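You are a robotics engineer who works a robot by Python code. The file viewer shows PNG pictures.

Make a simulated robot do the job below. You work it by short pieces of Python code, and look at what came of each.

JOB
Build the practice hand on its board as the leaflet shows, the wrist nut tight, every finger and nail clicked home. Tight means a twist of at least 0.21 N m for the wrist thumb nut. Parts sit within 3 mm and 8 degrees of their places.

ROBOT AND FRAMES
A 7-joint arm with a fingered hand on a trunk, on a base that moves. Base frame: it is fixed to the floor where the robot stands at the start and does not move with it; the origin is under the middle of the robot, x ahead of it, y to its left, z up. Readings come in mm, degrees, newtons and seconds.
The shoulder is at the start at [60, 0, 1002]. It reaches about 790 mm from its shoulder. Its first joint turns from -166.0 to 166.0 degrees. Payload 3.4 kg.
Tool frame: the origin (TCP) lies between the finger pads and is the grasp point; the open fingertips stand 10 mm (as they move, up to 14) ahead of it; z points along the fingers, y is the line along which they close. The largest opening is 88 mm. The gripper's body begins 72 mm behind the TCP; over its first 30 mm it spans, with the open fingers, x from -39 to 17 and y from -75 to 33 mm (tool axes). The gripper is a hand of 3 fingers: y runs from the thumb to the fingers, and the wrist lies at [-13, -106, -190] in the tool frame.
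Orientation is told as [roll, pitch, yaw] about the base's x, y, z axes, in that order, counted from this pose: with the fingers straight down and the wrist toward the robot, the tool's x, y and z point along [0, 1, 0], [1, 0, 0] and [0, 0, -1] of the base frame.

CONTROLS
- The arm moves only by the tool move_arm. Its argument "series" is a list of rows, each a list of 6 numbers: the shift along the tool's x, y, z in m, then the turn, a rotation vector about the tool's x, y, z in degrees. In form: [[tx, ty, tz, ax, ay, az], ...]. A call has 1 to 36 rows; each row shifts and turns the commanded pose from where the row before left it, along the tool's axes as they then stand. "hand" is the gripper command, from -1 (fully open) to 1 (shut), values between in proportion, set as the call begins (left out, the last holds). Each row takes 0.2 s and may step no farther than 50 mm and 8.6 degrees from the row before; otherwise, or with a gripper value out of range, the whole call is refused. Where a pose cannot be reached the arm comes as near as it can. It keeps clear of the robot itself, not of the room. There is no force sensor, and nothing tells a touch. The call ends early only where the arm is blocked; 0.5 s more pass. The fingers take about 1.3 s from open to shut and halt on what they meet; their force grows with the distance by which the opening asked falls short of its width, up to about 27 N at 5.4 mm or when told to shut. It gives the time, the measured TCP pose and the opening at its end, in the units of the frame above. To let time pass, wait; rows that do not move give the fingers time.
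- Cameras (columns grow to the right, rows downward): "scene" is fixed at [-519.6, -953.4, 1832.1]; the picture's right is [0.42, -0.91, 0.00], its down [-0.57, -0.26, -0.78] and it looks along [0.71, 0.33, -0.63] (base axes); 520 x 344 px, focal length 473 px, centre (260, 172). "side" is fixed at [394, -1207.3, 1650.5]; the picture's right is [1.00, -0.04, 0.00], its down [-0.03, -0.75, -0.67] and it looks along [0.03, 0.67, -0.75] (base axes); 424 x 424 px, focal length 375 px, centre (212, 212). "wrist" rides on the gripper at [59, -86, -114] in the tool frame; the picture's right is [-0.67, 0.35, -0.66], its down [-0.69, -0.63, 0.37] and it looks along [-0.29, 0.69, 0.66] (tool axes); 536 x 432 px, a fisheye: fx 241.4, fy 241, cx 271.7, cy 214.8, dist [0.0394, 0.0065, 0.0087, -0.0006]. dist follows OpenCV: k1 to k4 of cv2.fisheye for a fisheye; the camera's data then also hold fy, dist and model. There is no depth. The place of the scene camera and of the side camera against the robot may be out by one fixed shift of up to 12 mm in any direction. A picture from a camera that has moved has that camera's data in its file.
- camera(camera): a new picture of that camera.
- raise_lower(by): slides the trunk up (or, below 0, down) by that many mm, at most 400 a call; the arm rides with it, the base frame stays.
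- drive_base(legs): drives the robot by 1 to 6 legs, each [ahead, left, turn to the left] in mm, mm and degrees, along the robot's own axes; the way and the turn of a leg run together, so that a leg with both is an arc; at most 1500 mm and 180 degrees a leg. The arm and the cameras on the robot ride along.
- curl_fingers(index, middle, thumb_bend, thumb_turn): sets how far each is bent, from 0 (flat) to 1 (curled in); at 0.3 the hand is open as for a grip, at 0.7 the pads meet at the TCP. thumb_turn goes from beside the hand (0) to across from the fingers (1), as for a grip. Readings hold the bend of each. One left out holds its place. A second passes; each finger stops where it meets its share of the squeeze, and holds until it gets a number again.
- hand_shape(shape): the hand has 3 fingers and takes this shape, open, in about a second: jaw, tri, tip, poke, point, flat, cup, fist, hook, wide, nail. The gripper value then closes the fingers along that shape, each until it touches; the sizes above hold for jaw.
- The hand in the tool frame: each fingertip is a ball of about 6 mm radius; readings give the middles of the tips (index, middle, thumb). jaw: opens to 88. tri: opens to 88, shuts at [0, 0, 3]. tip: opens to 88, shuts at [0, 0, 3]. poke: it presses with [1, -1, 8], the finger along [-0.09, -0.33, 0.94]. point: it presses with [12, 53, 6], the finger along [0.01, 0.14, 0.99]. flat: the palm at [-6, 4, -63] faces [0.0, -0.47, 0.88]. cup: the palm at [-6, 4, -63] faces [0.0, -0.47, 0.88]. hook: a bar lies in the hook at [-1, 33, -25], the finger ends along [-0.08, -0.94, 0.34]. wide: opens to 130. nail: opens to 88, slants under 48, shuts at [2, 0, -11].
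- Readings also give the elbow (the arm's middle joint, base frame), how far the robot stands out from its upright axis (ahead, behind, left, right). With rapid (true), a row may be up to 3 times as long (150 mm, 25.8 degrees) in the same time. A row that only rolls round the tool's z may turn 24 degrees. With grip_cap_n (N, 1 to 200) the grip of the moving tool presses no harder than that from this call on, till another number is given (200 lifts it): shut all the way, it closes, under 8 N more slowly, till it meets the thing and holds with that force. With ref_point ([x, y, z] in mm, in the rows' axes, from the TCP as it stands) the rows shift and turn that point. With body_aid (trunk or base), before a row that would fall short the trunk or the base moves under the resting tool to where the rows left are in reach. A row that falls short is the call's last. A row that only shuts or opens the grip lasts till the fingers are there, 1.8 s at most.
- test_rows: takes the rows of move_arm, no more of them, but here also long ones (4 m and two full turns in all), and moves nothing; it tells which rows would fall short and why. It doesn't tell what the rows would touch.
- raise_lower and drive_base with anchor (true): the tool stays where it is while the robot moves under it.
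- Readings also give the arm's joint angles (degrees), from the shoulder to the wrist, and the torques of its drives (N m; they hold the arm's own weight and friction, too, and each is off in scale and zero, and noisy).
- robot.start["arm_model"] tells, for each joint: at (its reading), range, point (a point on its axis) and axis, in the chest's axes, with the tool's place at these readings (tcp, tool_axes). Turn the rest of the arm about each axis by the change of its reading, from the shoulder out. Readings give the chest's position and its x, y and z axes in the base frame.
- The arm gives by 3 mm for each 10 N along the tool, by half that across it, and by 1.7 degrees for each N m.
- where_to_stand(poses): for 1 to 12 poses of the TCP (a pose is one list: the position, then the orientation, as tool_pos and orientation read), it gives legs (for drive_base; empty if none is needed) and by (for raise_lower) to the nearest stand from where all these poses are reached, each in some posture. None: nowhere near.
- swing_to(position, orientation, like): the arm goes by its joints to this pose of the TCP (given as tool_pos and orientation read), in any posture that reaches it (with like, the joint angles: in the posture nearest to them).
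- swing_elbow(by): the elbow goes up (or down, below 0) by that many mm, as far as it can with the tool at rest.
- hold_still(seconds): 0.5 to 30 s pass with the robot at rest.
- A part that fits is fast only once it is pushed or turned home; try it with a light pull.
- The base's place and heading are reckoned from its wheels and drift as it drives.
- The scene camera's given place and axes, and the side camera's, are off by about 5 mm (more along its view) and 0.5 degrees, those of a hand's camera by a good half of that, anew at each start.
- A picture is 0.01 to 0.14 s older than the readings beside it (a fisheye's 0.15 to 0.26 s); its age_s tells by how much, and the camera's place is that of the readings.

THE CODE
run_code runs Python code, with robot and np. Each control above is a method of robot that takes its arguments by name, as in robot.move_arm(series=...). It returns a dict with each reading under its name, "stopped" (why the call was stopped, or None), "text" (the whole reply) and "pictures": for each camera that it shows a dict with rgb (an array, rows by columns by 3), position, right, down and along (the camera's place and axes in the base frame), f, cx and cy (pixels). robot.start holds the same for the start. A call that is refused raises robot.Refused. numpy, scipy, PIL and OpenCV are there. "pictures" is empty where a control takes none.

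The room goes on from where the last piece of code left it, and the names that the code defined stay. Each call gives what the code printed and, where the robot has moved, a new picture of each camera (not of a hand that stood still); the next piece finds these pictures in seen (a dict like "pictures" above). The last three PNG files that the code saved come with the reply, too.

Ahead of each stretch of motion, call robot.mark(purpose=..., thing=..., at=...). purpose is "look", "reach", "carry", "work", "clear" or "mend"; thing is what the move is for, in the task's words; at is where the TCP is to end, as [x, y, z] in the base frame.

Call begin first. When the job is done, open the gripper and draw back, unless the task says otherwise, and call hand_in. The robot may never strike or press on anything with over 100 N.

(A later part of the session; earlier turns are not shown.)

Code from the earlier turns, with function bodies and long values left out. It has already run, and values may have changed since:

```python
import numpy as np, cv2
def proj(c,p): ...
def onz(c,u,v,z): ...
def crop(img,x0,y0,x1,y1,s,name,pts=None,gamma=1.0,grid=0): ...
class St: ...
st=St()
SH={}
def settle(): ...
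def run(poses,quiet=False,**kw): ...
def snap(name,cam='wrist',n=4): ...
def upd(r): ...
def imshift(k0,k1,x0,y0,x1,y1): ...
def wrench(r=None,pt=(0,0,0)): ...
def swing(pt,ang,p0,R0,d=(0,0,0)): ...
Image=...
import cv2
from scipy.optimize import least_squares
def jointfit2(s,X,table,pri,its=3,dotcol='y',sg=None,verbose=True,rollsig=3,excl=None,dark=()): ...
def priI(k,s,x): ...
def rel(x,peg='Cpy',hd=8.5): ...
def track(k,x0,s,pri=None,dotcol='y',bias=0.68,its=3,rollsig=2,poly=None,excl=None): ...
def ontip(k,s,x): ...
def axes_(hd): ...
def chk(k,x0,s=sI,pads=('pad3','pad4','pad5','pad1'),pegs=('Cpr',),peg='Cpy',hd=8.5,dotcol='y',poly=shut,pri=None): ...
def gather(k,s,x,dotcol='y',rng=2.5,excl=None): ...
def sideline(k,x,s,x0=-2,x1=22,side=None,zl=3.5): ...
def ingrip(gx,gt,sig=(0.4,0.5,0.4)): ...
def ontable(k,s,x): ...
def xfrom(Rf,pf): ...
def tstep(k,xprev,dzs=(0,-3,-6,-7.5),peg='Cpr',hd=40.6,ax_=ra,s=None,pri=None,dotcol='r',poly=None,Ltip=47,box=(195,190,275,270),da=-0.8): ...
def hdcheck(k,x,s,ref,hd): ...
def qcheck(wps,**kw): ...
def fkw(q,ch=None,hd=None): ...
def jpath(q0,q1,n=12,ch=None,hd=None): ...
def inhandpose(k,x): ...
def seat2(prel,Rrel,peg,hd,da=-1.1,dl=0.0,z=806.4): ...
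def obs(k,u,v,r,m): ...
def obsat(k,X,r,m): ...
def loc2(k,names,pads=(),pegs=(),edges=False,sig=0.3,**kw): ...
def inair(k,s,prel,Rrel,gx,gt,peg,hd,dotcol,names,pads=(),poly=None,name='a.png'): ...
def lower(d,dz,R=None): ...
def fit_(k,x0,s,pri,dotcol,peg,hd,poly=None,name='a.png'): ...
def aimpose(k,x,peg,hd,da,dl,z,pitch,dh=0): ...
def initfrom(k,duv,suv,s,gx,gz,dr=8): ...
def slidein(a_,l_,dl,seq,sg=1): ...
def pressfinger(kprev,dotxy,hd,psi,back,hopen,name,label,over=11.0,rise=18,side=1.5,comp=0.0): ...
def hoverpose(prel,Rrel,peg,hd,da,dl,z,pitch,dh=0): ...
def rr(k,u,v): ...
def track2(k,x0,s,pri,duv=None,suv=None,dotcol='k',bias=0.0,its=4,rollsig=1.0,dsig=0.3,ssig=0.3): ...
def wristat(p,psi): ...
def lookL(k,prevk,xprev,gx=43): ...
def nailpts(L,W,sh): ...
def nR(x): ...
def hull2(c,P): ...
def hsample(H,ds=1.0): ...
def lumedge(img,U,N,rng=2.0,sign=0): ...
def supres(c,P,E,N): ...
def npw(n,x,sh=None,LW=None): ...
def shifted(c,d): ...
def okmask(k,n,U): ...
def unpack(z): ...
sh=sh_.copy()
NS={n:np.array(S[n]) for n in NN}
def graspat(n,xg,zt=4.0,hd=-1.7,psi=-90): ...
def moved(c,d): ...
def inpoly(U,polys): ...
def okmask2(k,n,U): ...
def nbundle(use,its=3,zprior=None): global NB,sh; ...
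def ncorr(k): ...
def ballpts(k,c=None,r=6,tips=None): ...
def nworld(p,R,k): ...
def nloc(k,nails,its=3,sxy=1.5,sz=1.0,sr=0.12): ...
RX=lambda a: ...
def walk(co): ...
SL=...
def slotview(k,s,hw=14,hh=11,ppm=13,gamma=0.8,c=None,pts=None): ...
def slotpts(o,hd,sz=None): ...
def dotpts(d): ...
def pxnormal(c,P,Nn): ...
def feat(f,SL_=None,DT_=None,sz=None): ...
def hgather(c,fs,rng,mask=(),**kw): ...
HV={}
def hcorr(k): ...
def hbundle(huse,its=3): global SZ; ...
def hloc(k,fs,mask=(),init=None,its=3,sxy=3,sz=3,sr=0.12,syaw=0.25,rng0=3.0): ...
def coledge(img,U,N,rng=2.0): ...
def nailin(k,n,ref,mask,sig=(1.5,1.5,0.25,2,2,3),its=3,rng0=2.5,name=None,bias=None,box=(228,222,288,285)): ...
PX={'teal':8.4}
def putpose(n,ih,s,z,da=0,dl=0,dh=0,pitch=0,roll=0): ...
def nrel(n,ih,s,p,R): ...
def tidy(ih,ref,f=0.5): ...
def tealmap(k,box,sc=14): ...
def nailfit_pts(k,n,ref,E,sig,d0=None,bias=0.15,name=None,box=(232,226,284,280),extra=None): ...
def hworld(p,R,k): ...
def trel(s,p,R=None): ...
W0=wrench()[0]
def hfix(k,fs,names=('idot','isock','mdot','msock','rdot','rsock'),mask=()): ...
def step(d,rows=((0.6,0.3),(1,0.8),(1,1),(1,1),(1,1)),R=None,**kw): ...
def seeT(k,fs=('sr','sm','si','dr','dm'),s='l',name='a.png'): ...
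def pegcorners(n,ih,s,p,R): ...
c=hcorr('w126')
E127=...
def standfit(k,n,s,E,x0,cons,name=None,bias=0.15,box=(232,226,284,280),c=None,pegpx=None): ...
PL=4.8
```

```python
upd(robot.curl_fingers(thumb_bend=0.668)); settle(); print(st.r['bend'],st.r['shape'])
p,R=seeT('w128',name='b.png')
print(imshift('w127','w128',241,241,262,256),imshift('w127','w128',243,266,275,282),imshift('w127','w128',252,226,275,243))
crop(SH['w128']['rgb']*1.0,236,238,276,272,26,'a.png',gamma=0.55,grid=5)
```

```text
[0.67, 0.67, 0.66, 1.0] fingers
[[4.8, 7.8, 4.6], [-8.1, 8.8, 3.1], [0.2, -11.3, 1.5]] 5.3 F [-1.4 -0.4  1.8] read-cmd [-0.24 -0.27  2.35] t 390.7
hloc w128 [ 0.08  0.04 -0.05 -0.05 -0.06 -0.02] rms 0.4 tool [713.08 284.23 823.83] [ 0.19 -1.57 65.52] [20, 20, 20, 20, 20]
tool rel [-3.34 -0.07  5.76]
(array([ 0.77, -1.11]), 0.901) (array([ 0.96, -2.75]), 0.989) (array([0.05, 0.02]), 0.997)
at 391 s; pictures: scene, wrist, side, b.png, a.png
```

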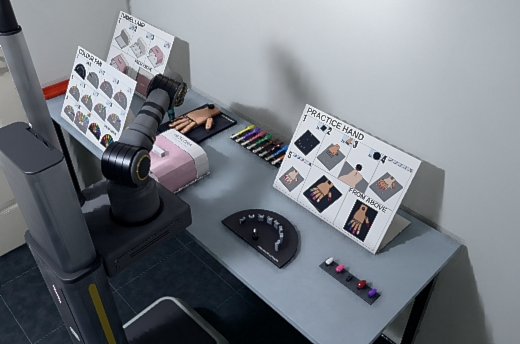

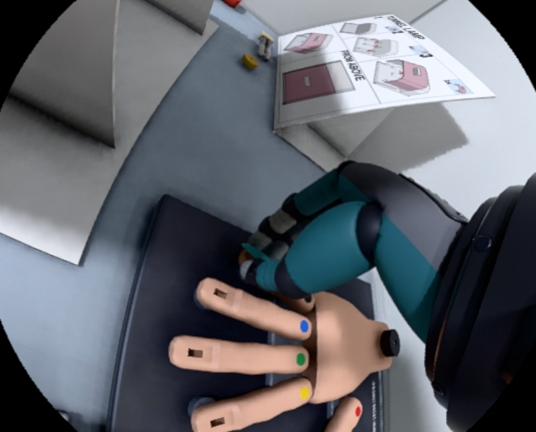

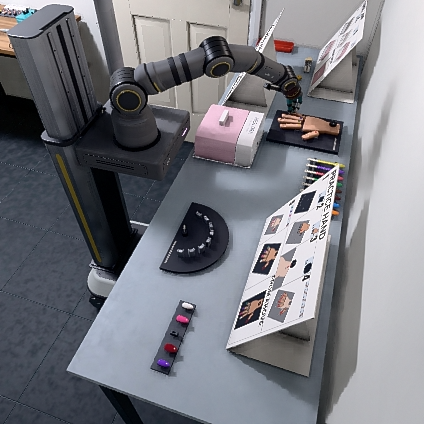

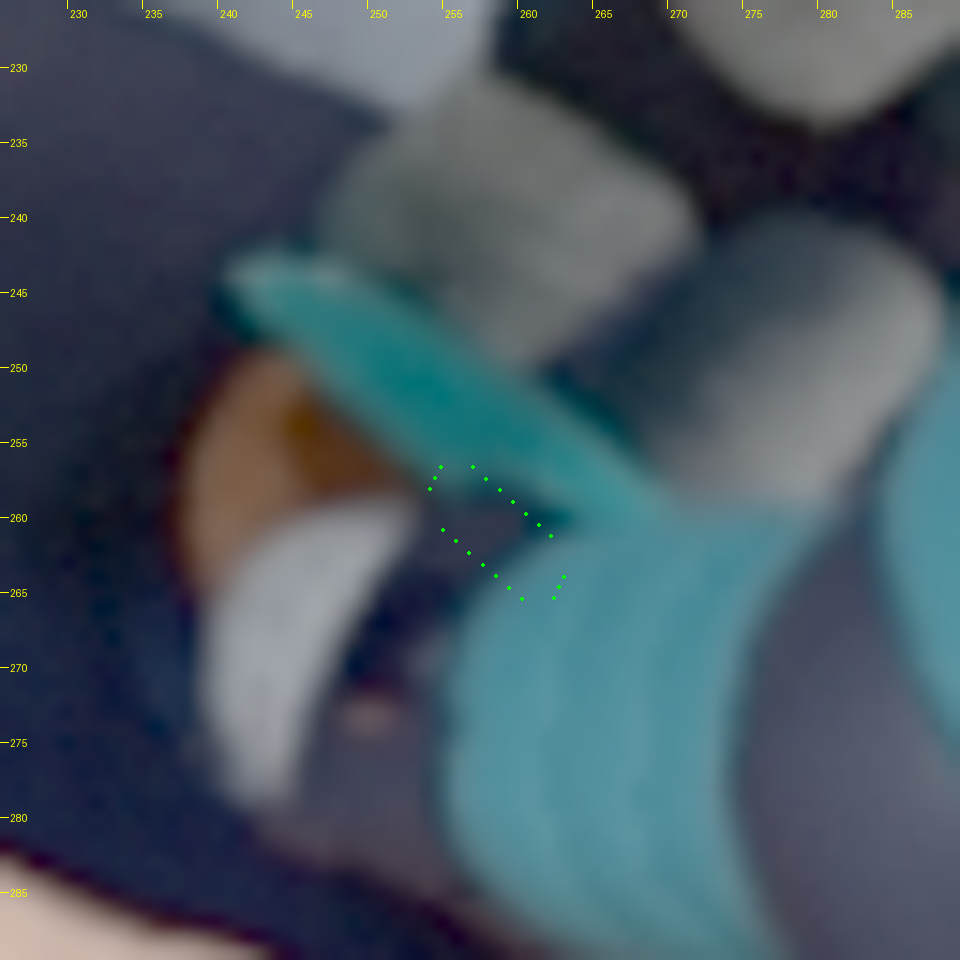

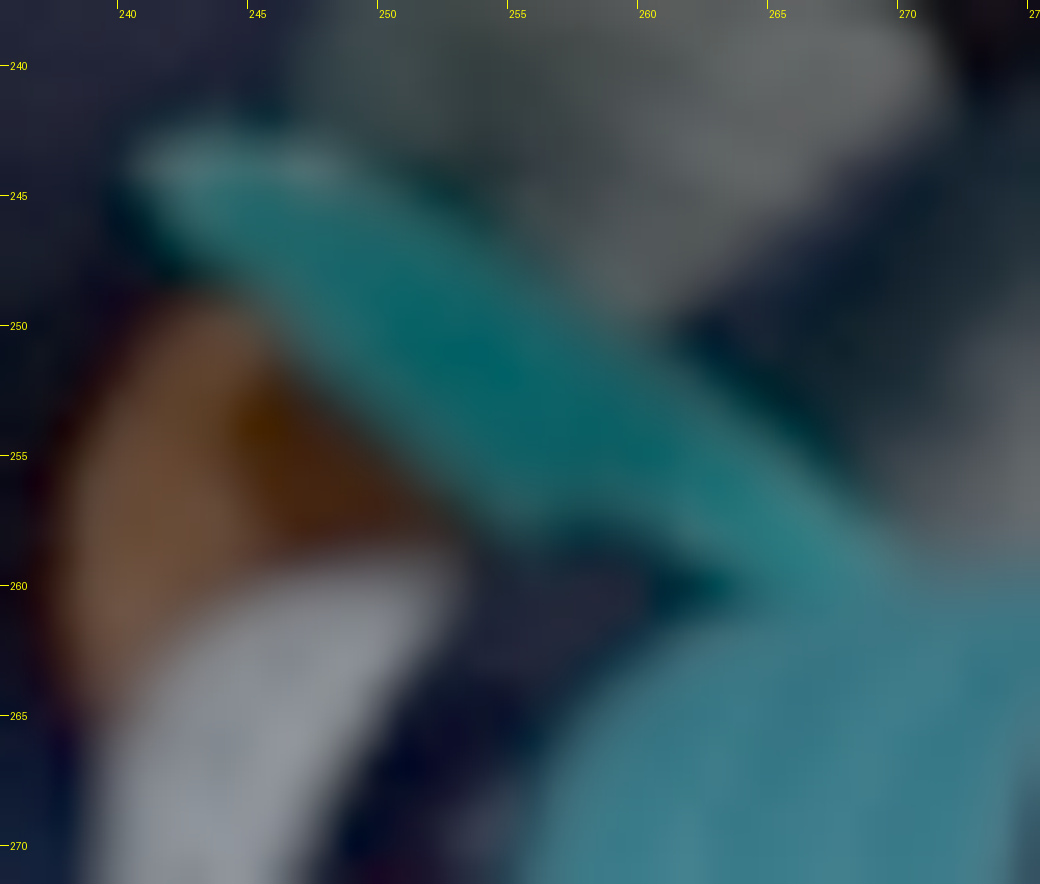

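```python
PX['teal']=8.0; PL=4.6
def autoE(k,n,s,x,mask,rng=1.5,c=None,thr=4):
    c=hcorr(k) if c is None else c; o,hd=SL[s]; a,l=axes_(hd); Rn=nR([0,0,0,hd+180+x[3],x[4],x[5]]); pn=o+x[0]*a+x[1]*l+[0,0,x[2]]-Rn@np.array([x[6],0,0])
    U,N=hsample(hull2(c,nailpts(*NS[n],sh)*0.99@Rn.T+pn),1.5); m=~inpoly(U,mask); E,g,off=coledge(c['rgb'],U[m],N[m],rng); return E[g>thr]
E128=[(240.2,243.2),(240.6,245.2),(242.3,247.2),(245,249.8),(247.5,252),(250,254.1),(252.5,256.2),(254.8,258),(242,242.2),(245,242.2),(248,242.9),(251,244.4),(254,246.3),(257,248.4),(260,250.5),(263,252.7),(266,255.1),(268.5,257.3),(270.5,259.2)]
x128=standfit('w128','teal','l',E128,[-2,-0.8,4.5,5,0,33],lambda x,h:[h['rf']/0.3,h['ff']/0.3,x[3]/8],name='a.png')
x_=standfit('w128','teal','l',E128,[-2,-0.8,4.5,5,0,33],lambda x,h:[(min(h['rf'],h['ff'])-0.3)/0.3,x[4]/15,x[3]/8])
```

```text
w128 [-2.13 -1.09  4.7   4.59 -2.02 33.54  8.    4.63] cost 3.0
   {'rf': [1.6, -2.1, 0.1], 'ff': [-5.4, -2.7, -0.1], 'rn': [1.8, -4.6, 1.8], 'fn': [-5.2, -5.2, 1.5], 'far': [-3.4, 3.3, 1.7], 'near': [-2.9, -5.6, 7.6], 'pt': [-18.5, -2.4, 4.1]}
w128 [-2.21 -1.46  5.16  3.4  -3.34 33.6   8.    4.6 ] cost 2.72
   {'rf': [1.6, -2.5, 0.7], 'ff': [-5.4, -3.0, 0.3], 'rn': [1.7, -5.0, 2.4], 'fn': [-5.3, -5.4, 2.0], 'far': [-3.3, 3.0, 2.1], 'near': [-3.1, -6.0, 8.1], 'pt': [-18.6, -2.4, 4.2]}
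at 391 s; pictures: a.png
```

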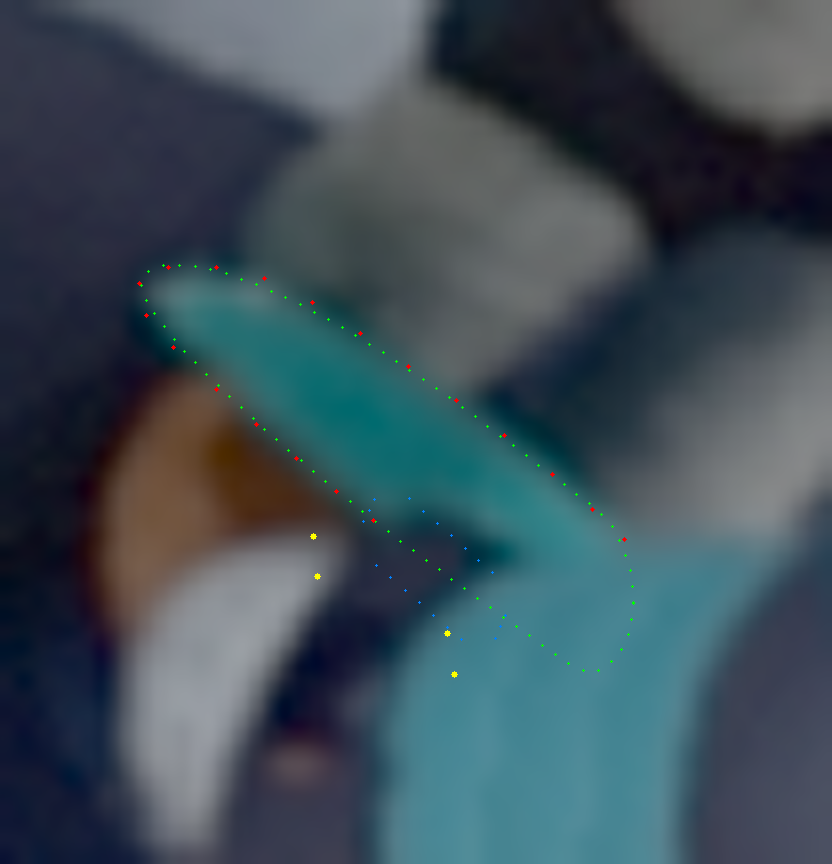

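```python
o,hd=SL['l']; a,l=axes_(hd)
d=2.3*a+1.6*l; pa,Ra=st.cp.copy(),st.cR.copy(); pv=pa+1.5*a-2.4*l
run([swing(pv,-3*f+1e-6,pa,Ra,d*f+[0,0,z]) for f,z in ((0,0.8),(0.3,1.3),(0.7,1.3),(1,1.1),(1,0.6),(1,0.4),(1,0.4),(1,0.4))],quiet=True)
p,R=seeT('w129',name='b.png')
print(imshift('w128','w129',243,242,264,256),imshift('w128','w129',243,266,275,282),imshift('w128','w129',252,226,275,243))
crop(SH['w129']['rgb']*1.0,236,238,276,272,26,'a.png',gamma=0.55,grid=5)
```

```text
[[4.8, 7.8, 4.6], [-8.1, 8.8, 3.1], [-0.5, -11.8, 2.7]] 5.5 F [-4.6 -2.7  3. ] read-cmd [-1.55 -1.08  1.85] t 392.7
hloc w129 [ 0.12 -0.01 -0.05  0.02  0.03  0.01] rms 0.42 tool [716.25 284.77 823.88] [ 0.17 -1.47 62.75] [20, 20, 18, 20, 20]
tool rel [-0.68  1.72  5.82]
(array([-0.7, -0.1]), 0.823) (array([ 0.34, -0.6 ]), 0.975) (array([-0.04, -0.04]), 0.997)
at 393 s; pictures: scene, wrist, side, b.png, a.png
```

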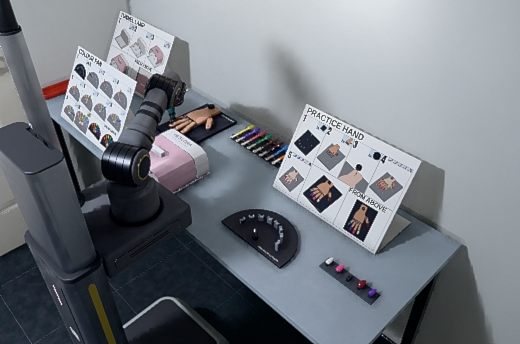

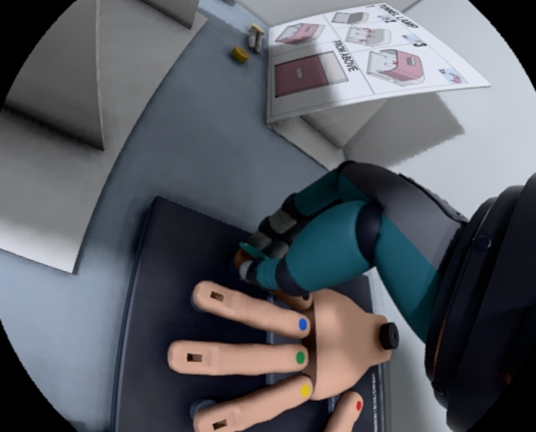

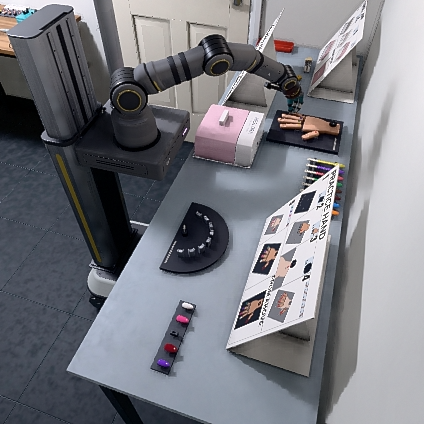

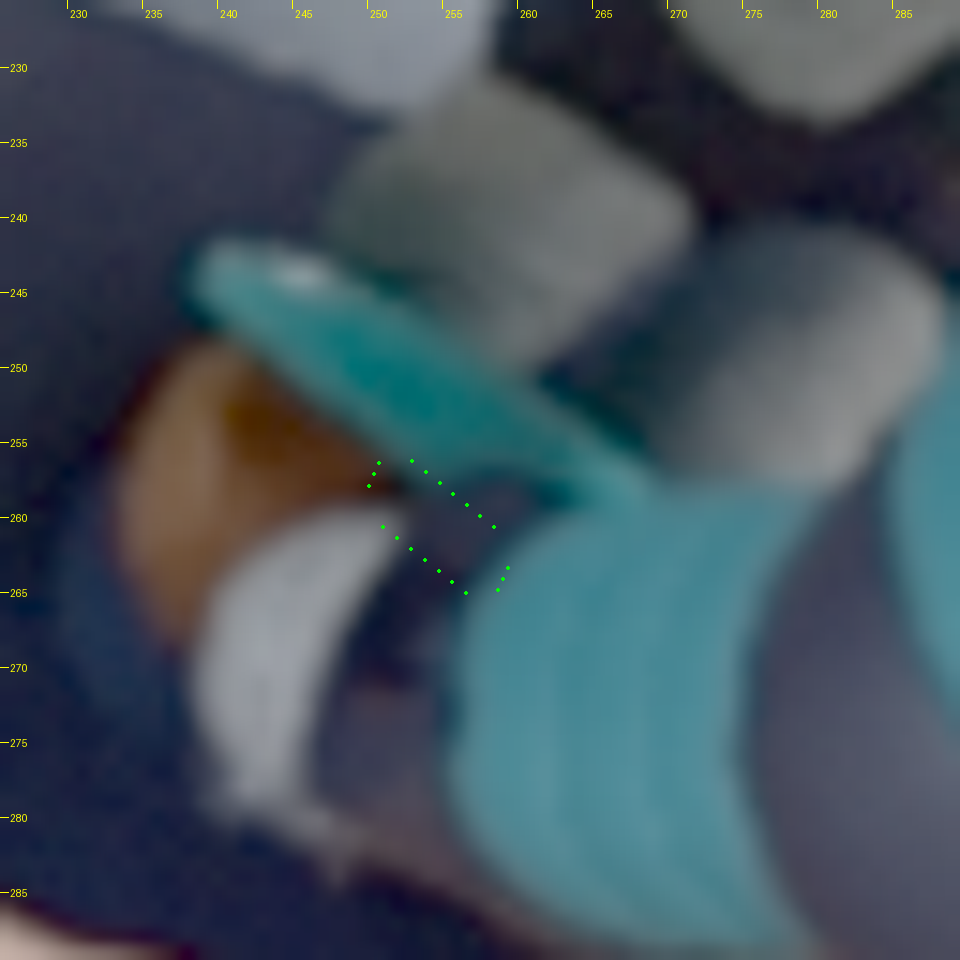

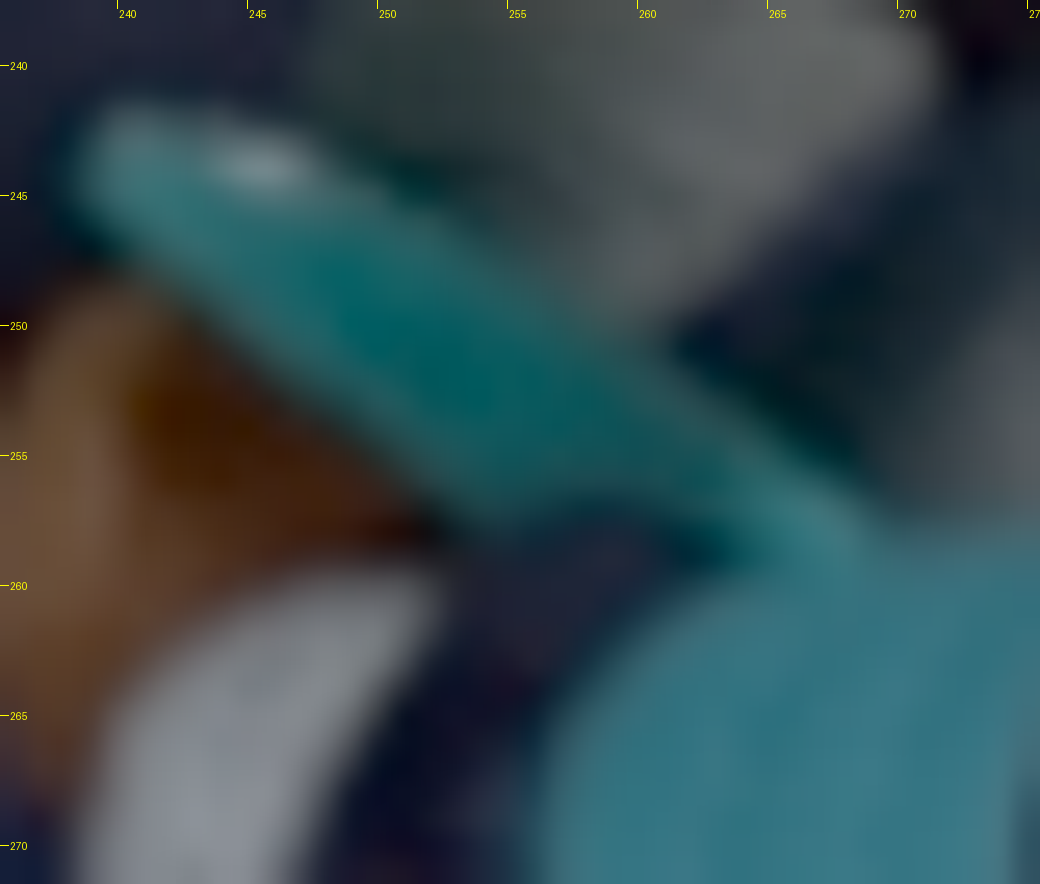

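```python
E129=[(238.2,243.3),(238.4,245.3),(240,247.3),(242.5,249.4),(245,251.5),(247.5,253.5),(250,255.3),(252.5,257.2),(239.5,241.5),(242,241.4),(245,242.2),(248,243.3),(251,244.8),(254,246.6),(257,248.6),(260,250.6),(263,252.7),(266,255),(268.5,257)]
x129=standfit('w129','teal','l',E129,[-0.5,0.8,4.5,3,0,33],lambda x,h:[h['rf']/0.3,h['ff']/0.3,x[3]/8],name='a.png')
x_=standfit('w129','teal','l',E129,[-0.5,0.8,4.5,3,0,33],lambda x,h:[(min(h['rf'],h['ff'])+0.7)/0.3,x[4]/15,x[3]/8])
x_=standfit('w129','teal','l',E129,[-0.5,0.8,4.5,3,0,33],lambda x,h:[(min(h['rf'],h['ff'])-0.5)/0.3,x[4]/15,x[3]/8])
```

```text
w129 [-1.02  0.5   4.73  4.56 -2.07 31.86  8.    4.63] cost 3.2
   {'rf': [2.7, -0.4, 0.1], 'ff': [-4.2, -0.9, -0.1], 'rn': [2.9, -2.9, 1.7], 'fn': [-4.1, -3.5, 1.5], 'far': [-2.3, 5.0, 1.8], 'near': [-1.8, -4.1, 7.5], 'pt': [-17.4, -0.8, 4.1]}
w129 [-0.56  0.81  4.3   1.85 -5.26 31.2   8.    4.59] cost 2.83
   {'rf': [3.4, -0.2, -0.1], 'ff': [-3.6, -0.4, -0.7], 'rn': [3.3, -2.7, 1.5], 'fn': [-3.6, -3.0, 0.8], 'far': [-1.4, 5.4, 1.4], 'near': [-1.7, -3.8, 7.0], 'pt': [-16.9, 0.3, 2.8]}
w129 [-1.13 -0.06  5.43  2.72 -4.05 31.83  8.    4.59] cost 2.86
   {'rf': [2.8, -1.0, 1.0], 'ff': [-4.2, -1.4, 0.5], 'rn': [2.8, -3.6, 2.6], 'fn': [-4.2, -3.9, 2.1], 'far': [-2.1, 4.5, 2.5], 'near': [-2.1, -4.7, 8.2], 'pt': [-17.5, -0.8, 4.3]}
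at 393 s; pictures: a.png
```

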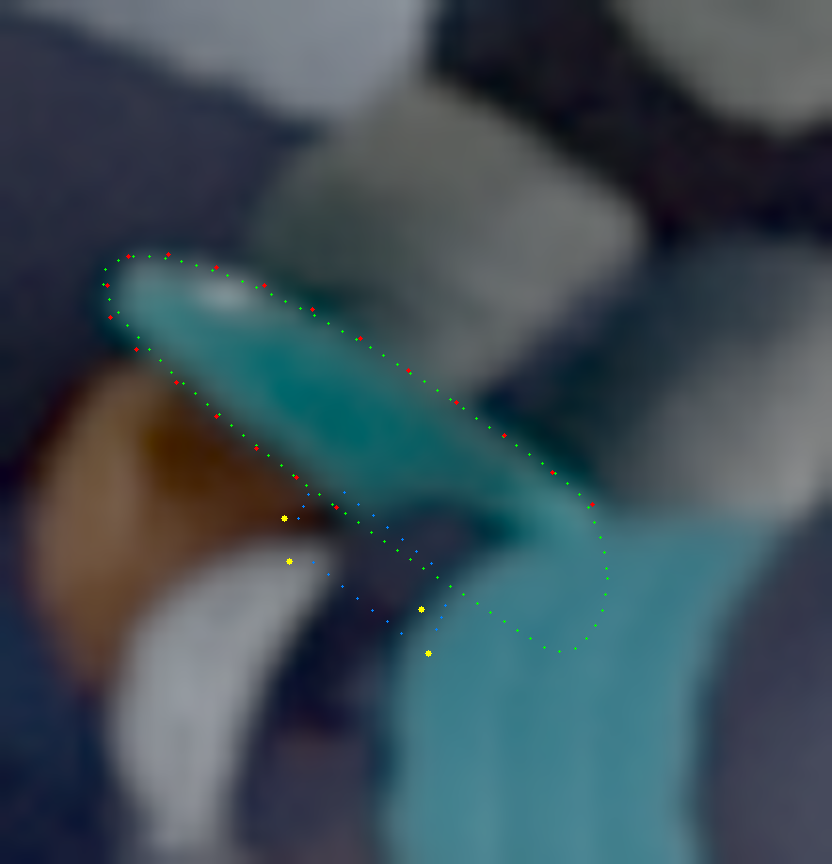

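```python
step(-0.6*a-1.1*l+[0,0,0.4],rows=((0.7,0.7),(1,1),(1,1)))
print(np.round(wrench()[0]-W0,1),st.p-st.cp)
upd(robot.curl_fingers(thumb_bend=0.628)); settle(); print(st.r['bend'])
p,R=seeT('w130',name='b.png')
crop(SH['w130']['rgb']*1.0,233,238,273,272,26,'a.png',gamma=0.55,grid=5)
```

```text
[-0.6  1.3  0.7] [ 0.76 -1.02  1.25]
[0.66, 0.67, 0.61, 1.0]
[[4.8, 7.8, 4.6], [-8.1, 8.8, 3.1], [-1.4, -15.8, 1.8]] 10.1 F [-1.  -0.1  1. ] read-cmd [ 0.64 -1.28  1.15] t 394.8
hloc w130 [ 0.09  0.02 -0.03  0.   -0.07  0.  ] rms 0.49 tool [715.48 283.92 824.1 ] [ 0.19 -1.53 62.75] [20, 20, 20, 20, 20]
tool rel [-1.03  0.62  6.04]
at 395 s; pictures: scene, wrist, side, b.png, a.png
```

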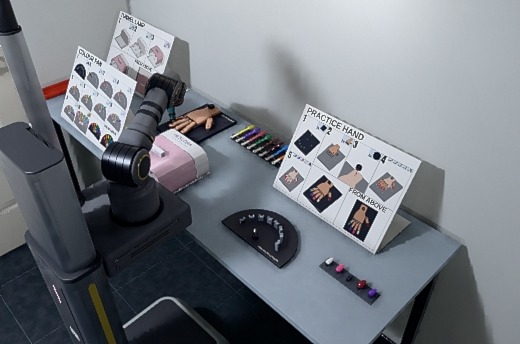

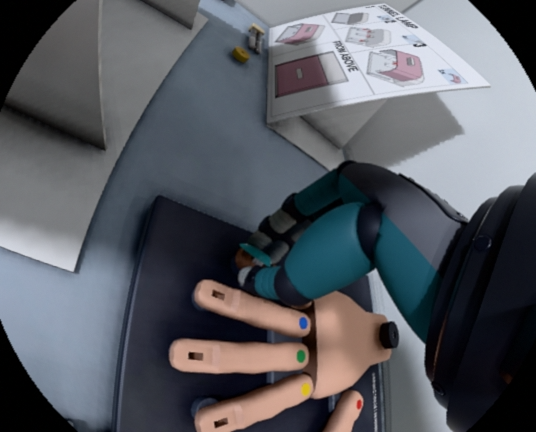

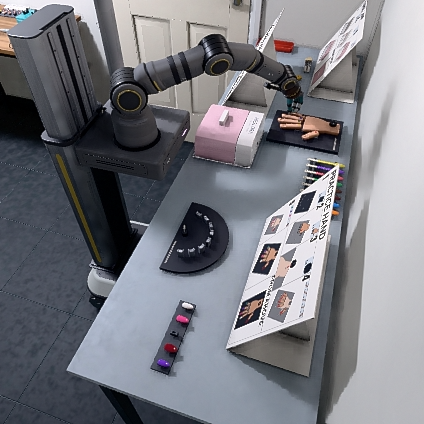

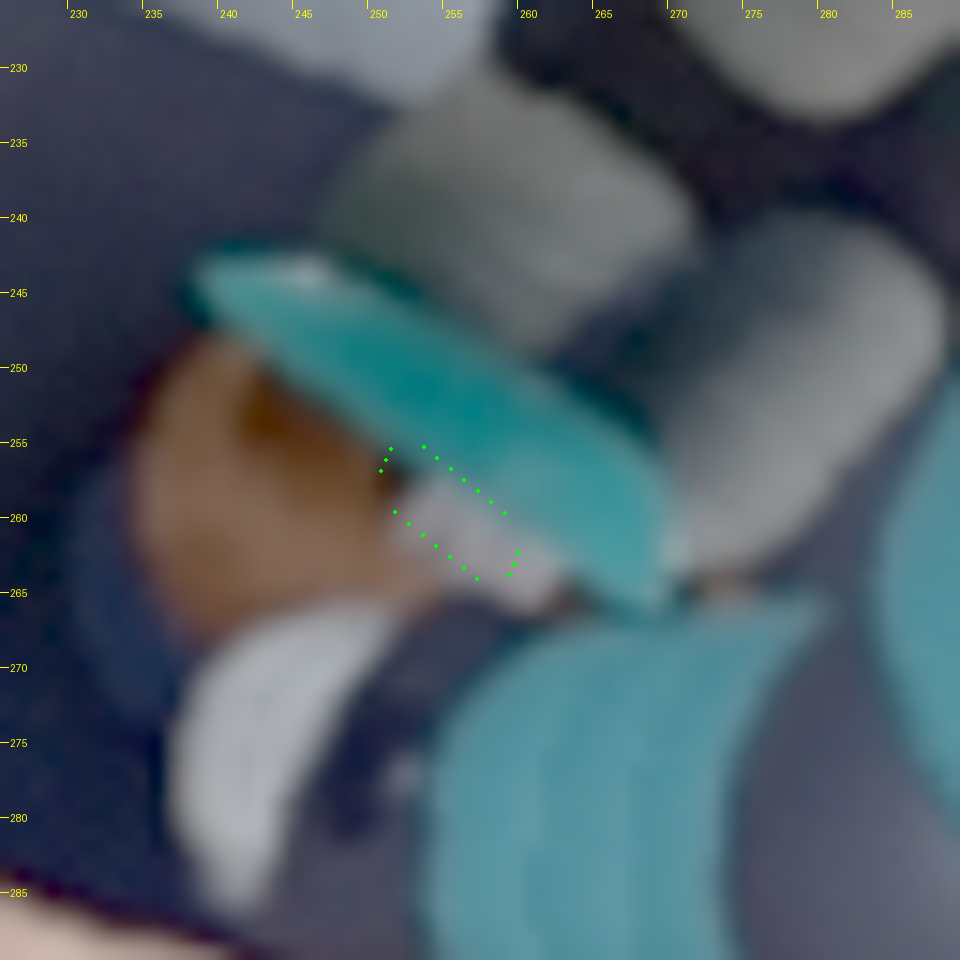

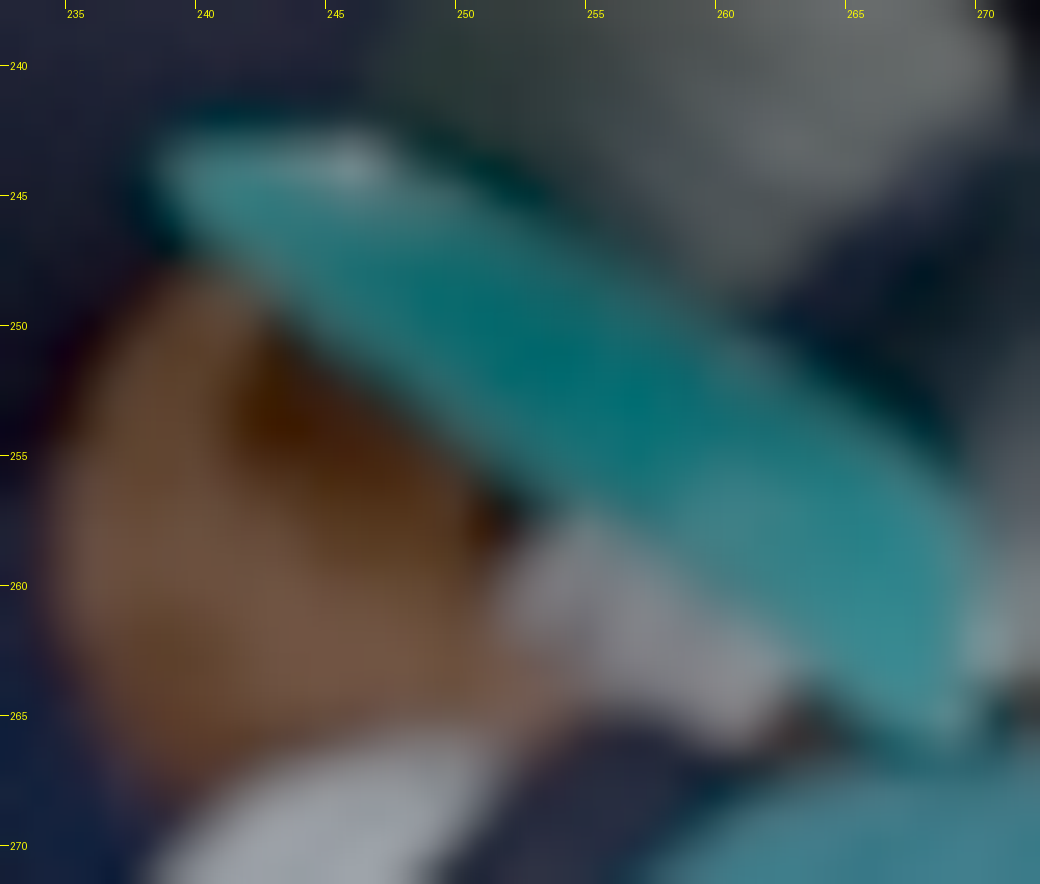

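```python
def standfit2(k,n,s,E,Ep,x0,cons,name=None,bias=0.15,box=(230,230,280,276),c=None,sp=(0.6,0.6)):
    c=hcorr(k) if c is None else c; o,hd=SL[s]; a,l=axes_(hd); B=nailpts(*NS[n],sh)*0.99; E=np.array(E,float); Ep=np.array(Ep,float).reshape(-1,2); an=np.linspace(0,2*np.pi,180,endpoint=False); Nn=np.c_[np.cos(an),np.sin(an)]
    def pose(x):
        Rn=nR([0,0,0,hd+180+x[3],x[4],x[5]]); return o+x[0]*a+x[1]*l+[0,0,x[2]]-Rn@np.array([x[6],0,0]),Rn
    def corners(x):
        pn,Rn=pose(x); return {nm:pn+Rn@np.array(q) for nm,q in (('rf',[x[6]-3.5,-1.5,-x[7]]),('ff',[x[6]+3.5,-1.5,-x[7]]),('rn',[x[6]-3.5,1.5,-x[7]]),('fn',[x[6]+3.5,1.5,-x[7]]),('far',[9,-NS[n][1]/2,0]),('near',[9,NS[n][1]/2,0]),('pt',[NS[n][0],0,0]))}
    def peg(x):
        pn,Rn=pose(x); return np.array([[x[6]+sx*3.5,sy*1.5,z] for sx in(-1,1) for sy in(-1,1) for z in(0,-x[7])])@Rn.T+pn
    def f(x):
        pn,Rn=pose(x); h=(np.asarray(proj(c,B@Rn.T+pn))@Nn.T).max(0); r=((E@Nn.T)-h).max(1)-bias; C=corners(x)
        h=(np.asarray(proj(c,peg(x)))@Nn.T).max(0); r2=((Ep@Nn.T)-h).max(1) if len(Ep) else np.zeros(0)
        return np.r_[r/0.35,r2/0.4,cons(x,{k_:v[2]-o[2] for k_,v in C.items()}),(x[6]-PX[n])/sp[0],(x[7]-PL)/sp[1]]
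    sol=least_squares(f,np.r_[x0,PX[n],PL],loss='soft_l1',f_scale=1.5); x=sol.x
    print(k,np.round(x,2),'cost',round(sol.cost,2)); print('  ',{k_:trel(s,v).round(1).tolist() for k_,v in corners(x).items()})
    if name:
        pn,Rn=pose(x); sc=20; x0_,y0,x1,y1=box; im=cv2.resize((255*(c['rgb'][y0:y1,x0_:x1]/255.)**0.55).astype(np.uint8),None,fx=sc,fy=sc,interpolation=cv2.INTER_CUBIC)
        t=lambda p:(int(round((p[0]-x0_+0.5)*sc)),int(round((p[1]-y0+0.5)*sc)))
        for p in hsample(hull2(c,B@Rn.T+pn),1.0)[0]: cv2.circle(im,t(p),1,(0,255,0),-1)
        for p in hsample(hull2(c,peg(x)),0.7)[0]: cv2.circle(im,t(p),1,(255,255,0),-1)
        for p in proj(c,feat('s'+s)[0]): cv2.circle(im,t(p),2,(0,128,255),-1)
        for p in np.vstack([E,Ep]): cv2.circle(im,t(p),2,(255,0,0),-1)
        Image.fromarray(im).save(name)
    return x
E130=[(238.2,243.6),(238.8,245.7),(240.5,247.4),(243,249.4),(246,251.7),(249,254),(252,256),(255,257.6),(258,259.5),(261,261.7),(264,264),(266.5,265.8),(268.7,266.3),(269.7,263.5),(269.8,260),(269.3,256.5),(267,254),(264,251.8),(261,249.9),(258,248.1),(255,246.3),(252,244.7),(249,243.3),(246,242.3),(243,242.1),(240,242.3)]
P130=[(253.3,257.9),(252.2,259.4),(251.5,261),(253.3,262.8),(255.3,264.2),(259.5,266.2),(261,266.4),(262,265),(263,263.6)]
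for zz in (0.5,0,-0.5,-1):
    x=standfit2('w130','teal','l',E130,P130,[-0.5,0,4.5,3,0,33],lambda x,h:[(min(h['rf'],h['ff'])-zz)/0.1,x[4]/15,x[3]/10],name='a.png' if zz==0 else None,sp=(1.5,1.5))
    if zz==0: x130=x
```

```text
w130 [-0.05 -0.14  5.61  7.66 -1.53 31.86  6.69  4.98] cost 16.57
   {'rf': [3.7, -1.0, 0.7], 'ff': [-3.2, -1.9, 0.5], 'rn': [4.0, -3.5, 2.3], 'fn': [-2.9, -4.5, 2.1], 'far': [-2.9, 4.1, 2.7], 'near': [-1.8, -5.0, 8.4], 'pt': [-17.6, -2.5, 5.1]}
w130 [ 0.22  0.23  5.17  7.84 -1.51 31.73  6.64  5.05] cost 16.46
   {'rf': [4.0, -0.6, 0.2], 'ff': [-2.9, -1.6, -0.0], 'rn': [4.3, -3.2, 1.8], 'fn': [-2.6, -4.1, 1.6], 'far': [-2.7, 4.4, 2.3], 'near': [-1.6, -4.6, 7.9], 'pt': [-17.4, -2.2, 4.7]}
w130 [ 0.46  0.56  4.75  7.17 -2.22 31.27  6.69  5.07] cost 16.4
   {'rf': [4.3, -0.3, -0.2], 'ff': [-2.6, -1.2, -0.5], 'rn': [4.6, -2.9, 1.3], 'fn': [-2.4, -3.8, 1.0], 'far': [-2.3, 4.8, 1.9], 'near': [-1.4, -4.3, 7.4], 'pt': [-17.1, -1.7, 4.1]}
w130 [ 0.72  0.92  4.3   7.13 -2.36 31.15  6.65  5.12] cost 16.36
   {'rf': [4.6, 0.0, -0.7], 'ff': [-2.4, -0.8, -1.0], 'rn': [4.8, -2.5, 0.8], 'fn': [-2.1, -3.4, 0.6], 'far': [-2.1, 5.2, 1.4], 'near': [-1.1, -4.0, 7.0], 'pt': [-16.9, -1.3, 3.6]}
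at 395 s; pictures: a.png
```

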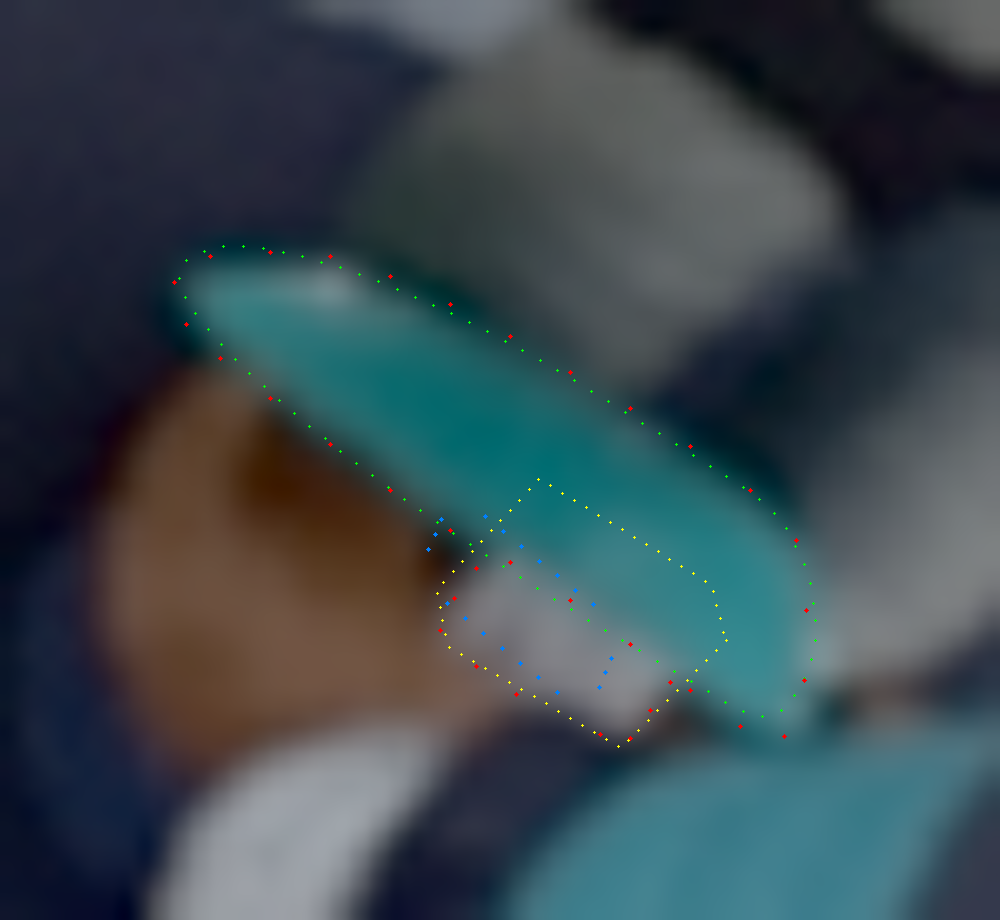

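```python
step(-1.0*l+[0,0,2.3],rows=((0.05,0.3),(0.35,0.6),(0.7,0.85),(1,1),(1,1),(1,1),(1,1)))
p,R=seeT('w131',name='b.png')
crop(SH['w131']['rgb']*1.0,230,238,273,274,24,'a.png',gamma=0.55,grid=5)
```

```text
[[4.8, 7.8, 4.6], [-8.1, 8.8, 3.1], [-1.4, -15.8, 1.8]] 9.9 F [-1.4 -0.2  0.5] read-cmd [-1.01 -0.25  0.85] t 396.3
hloc w131 [ 0.03  0.02 -0.11 -0.12 -0.01 -0.01] rms 0.38 tool [714.53 283.47 826.22] [ 0.18 -1.44 62.7 ] [20, 20, 20, 20, 20]
tool rel [-1.71 -0.18  8.16]
at 396 s; pictures: scene, wrist, side, b.png, a.png
```

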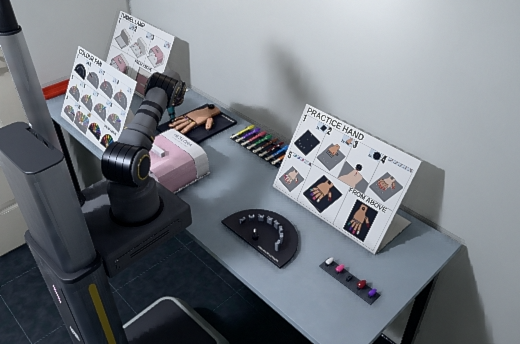

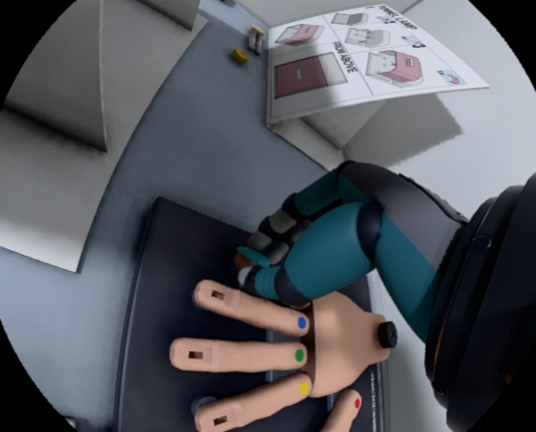

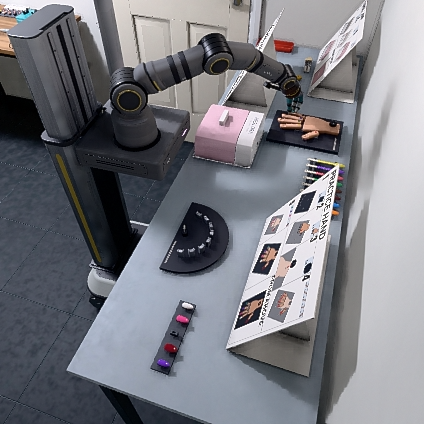

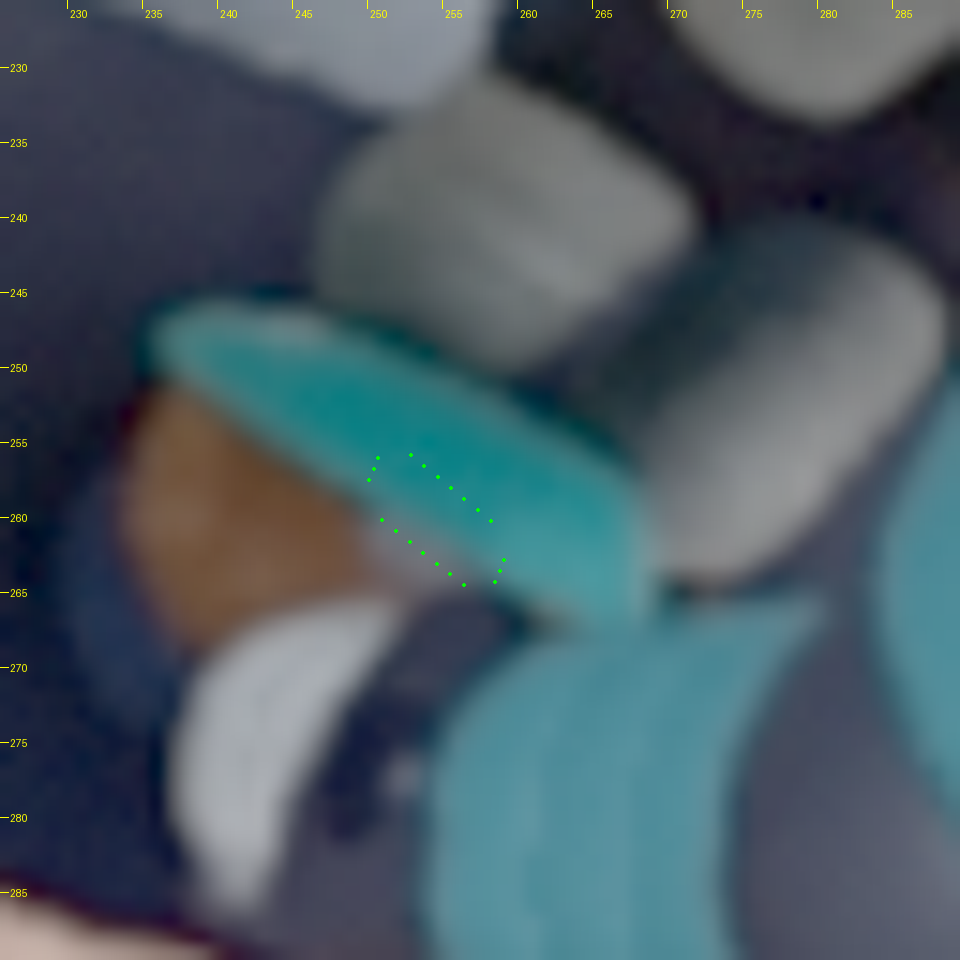

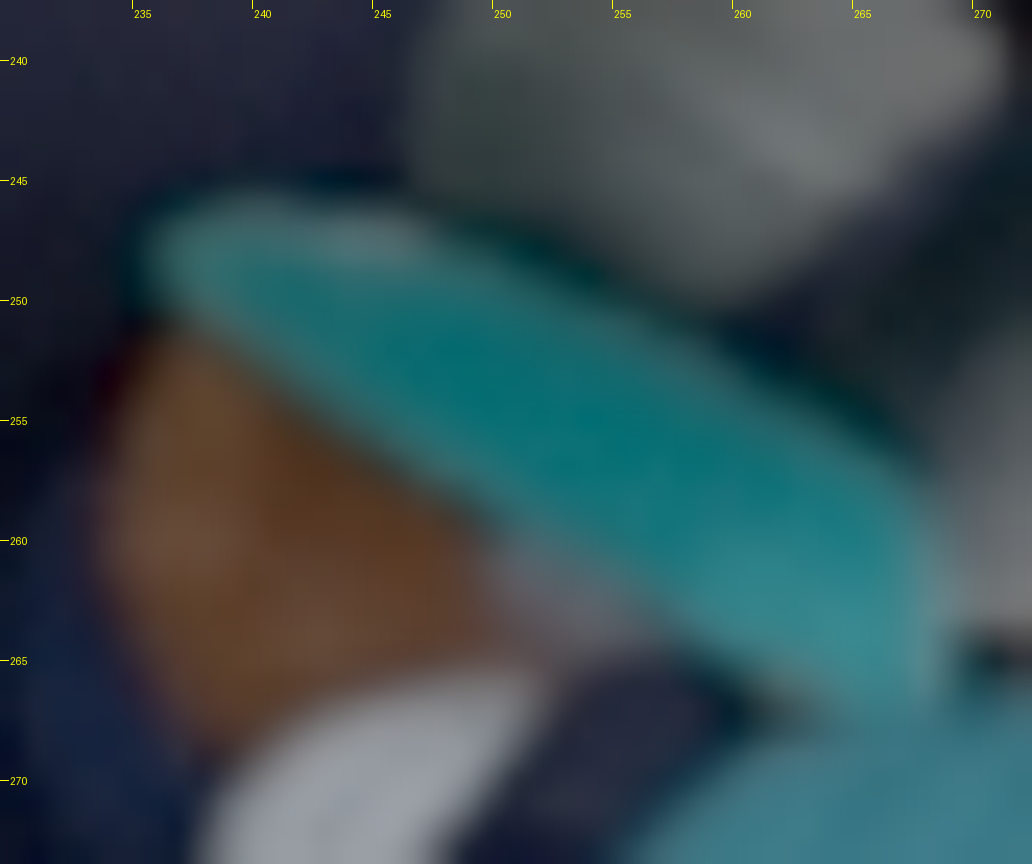

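```python
PX['teal']=7.0; PL=5.0
E131=[(235.5,247),(235.6,249.3),(237.3,251.3),(240,253.4),(243,255.4),(246,257.1),(249,258.9),(252,260.2),(255,262),(258,264),(261,265.6),(268.3,265),(268.4,261),(267.6,257.5),(265,255.3),(262,253.3),(259,251.5),(256,249.9),(253,248.4),(250,247.2),(247,246.3),(244,245.7),(241,245.2),(238,245.4)]
P131=[(250,259.9),(249.4,261.3),(250.3,263),(252.3,264.7)]
for zz in (0.5,0,-0.5,-1):
    x=standfit2('w131','teal','l',E131,P131,[-0.5,-1,4.5,8,0,25],lambda x,h:[(min(h['rf'],h['ff'])-zz)/0.1,x[4]/15,x[3]/15],name='a.png' if zz==0 else None,sp=(1.,0.5))
    if zz==0: x131=x
```

```text
w131 [-0.6  -1.3   5.8  12.42 -3.47 28.12  6.81  4.97] cost 8.1
   {'rf': [3.3, -1.5, 0.9], 'ff': [-3.5, -3.0, 0.5], 'rn': [3.8, -4.1, 2.3], 'fn': [-3.0, -5.6, 1.9], 'far': [-3.6, 2.9, 3.1], 'near': [-1.9, -6.4, 8.2], 'pt': [-17.8, -5.1, 4.7]}
w131 [-0.38 -0.98  5.37 11.96 -4.13 27.78  6.84  5.  ] cost 8.17
   {'rf': [3.6, -1.2, 0.5], 'ff': [-3.2, -2.6, 0.0], 'rn': [4.0, -3.8, 1.9], 'fn': [-2.8, -5.2, 1.4], 'far': [-3.3, 3.3, 2.7], 'near': [-1.7, -6.1, 7.7], 'pt': [-17.5, -4.6, 4.1]}
w131 [-0.16 -0.65  4.93 11.71 -4.56 27.4   6.86  5.04] cost 8.27
   {'rf': [3.9, -0.8, 0.1], 'ff': [-3.0, -2.2, -0.5], 'rn': [4.3, -3.4, 1.4], 'fn': [-2.5, -4.9, 0.9], 'far': [-3.0, 3.6, 2.3], 'near': [-1.5, -5.8, 7.2], 'pt': [-17.3, -4.2, 3.5]}
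w131 [ 0.05 -0.35  4.5  10.98 -5.5  27.1   6.91  5.06] cost 8.33
   {'rf': [4.1, -0.5, -0.3], 'ff': [-2.7, -1.9, -1.0], 'rn': [4.5, -3.2, 1.0], 'fn': [-2.3, -4.5, 0.4], 'far': [-2.7, 4.0, 1.9], 'near': [-1.3, -5.5, 6.7], 'pt': [-17.1, -3.7, 2.8]}
at 396 s; pictures: a.png
```

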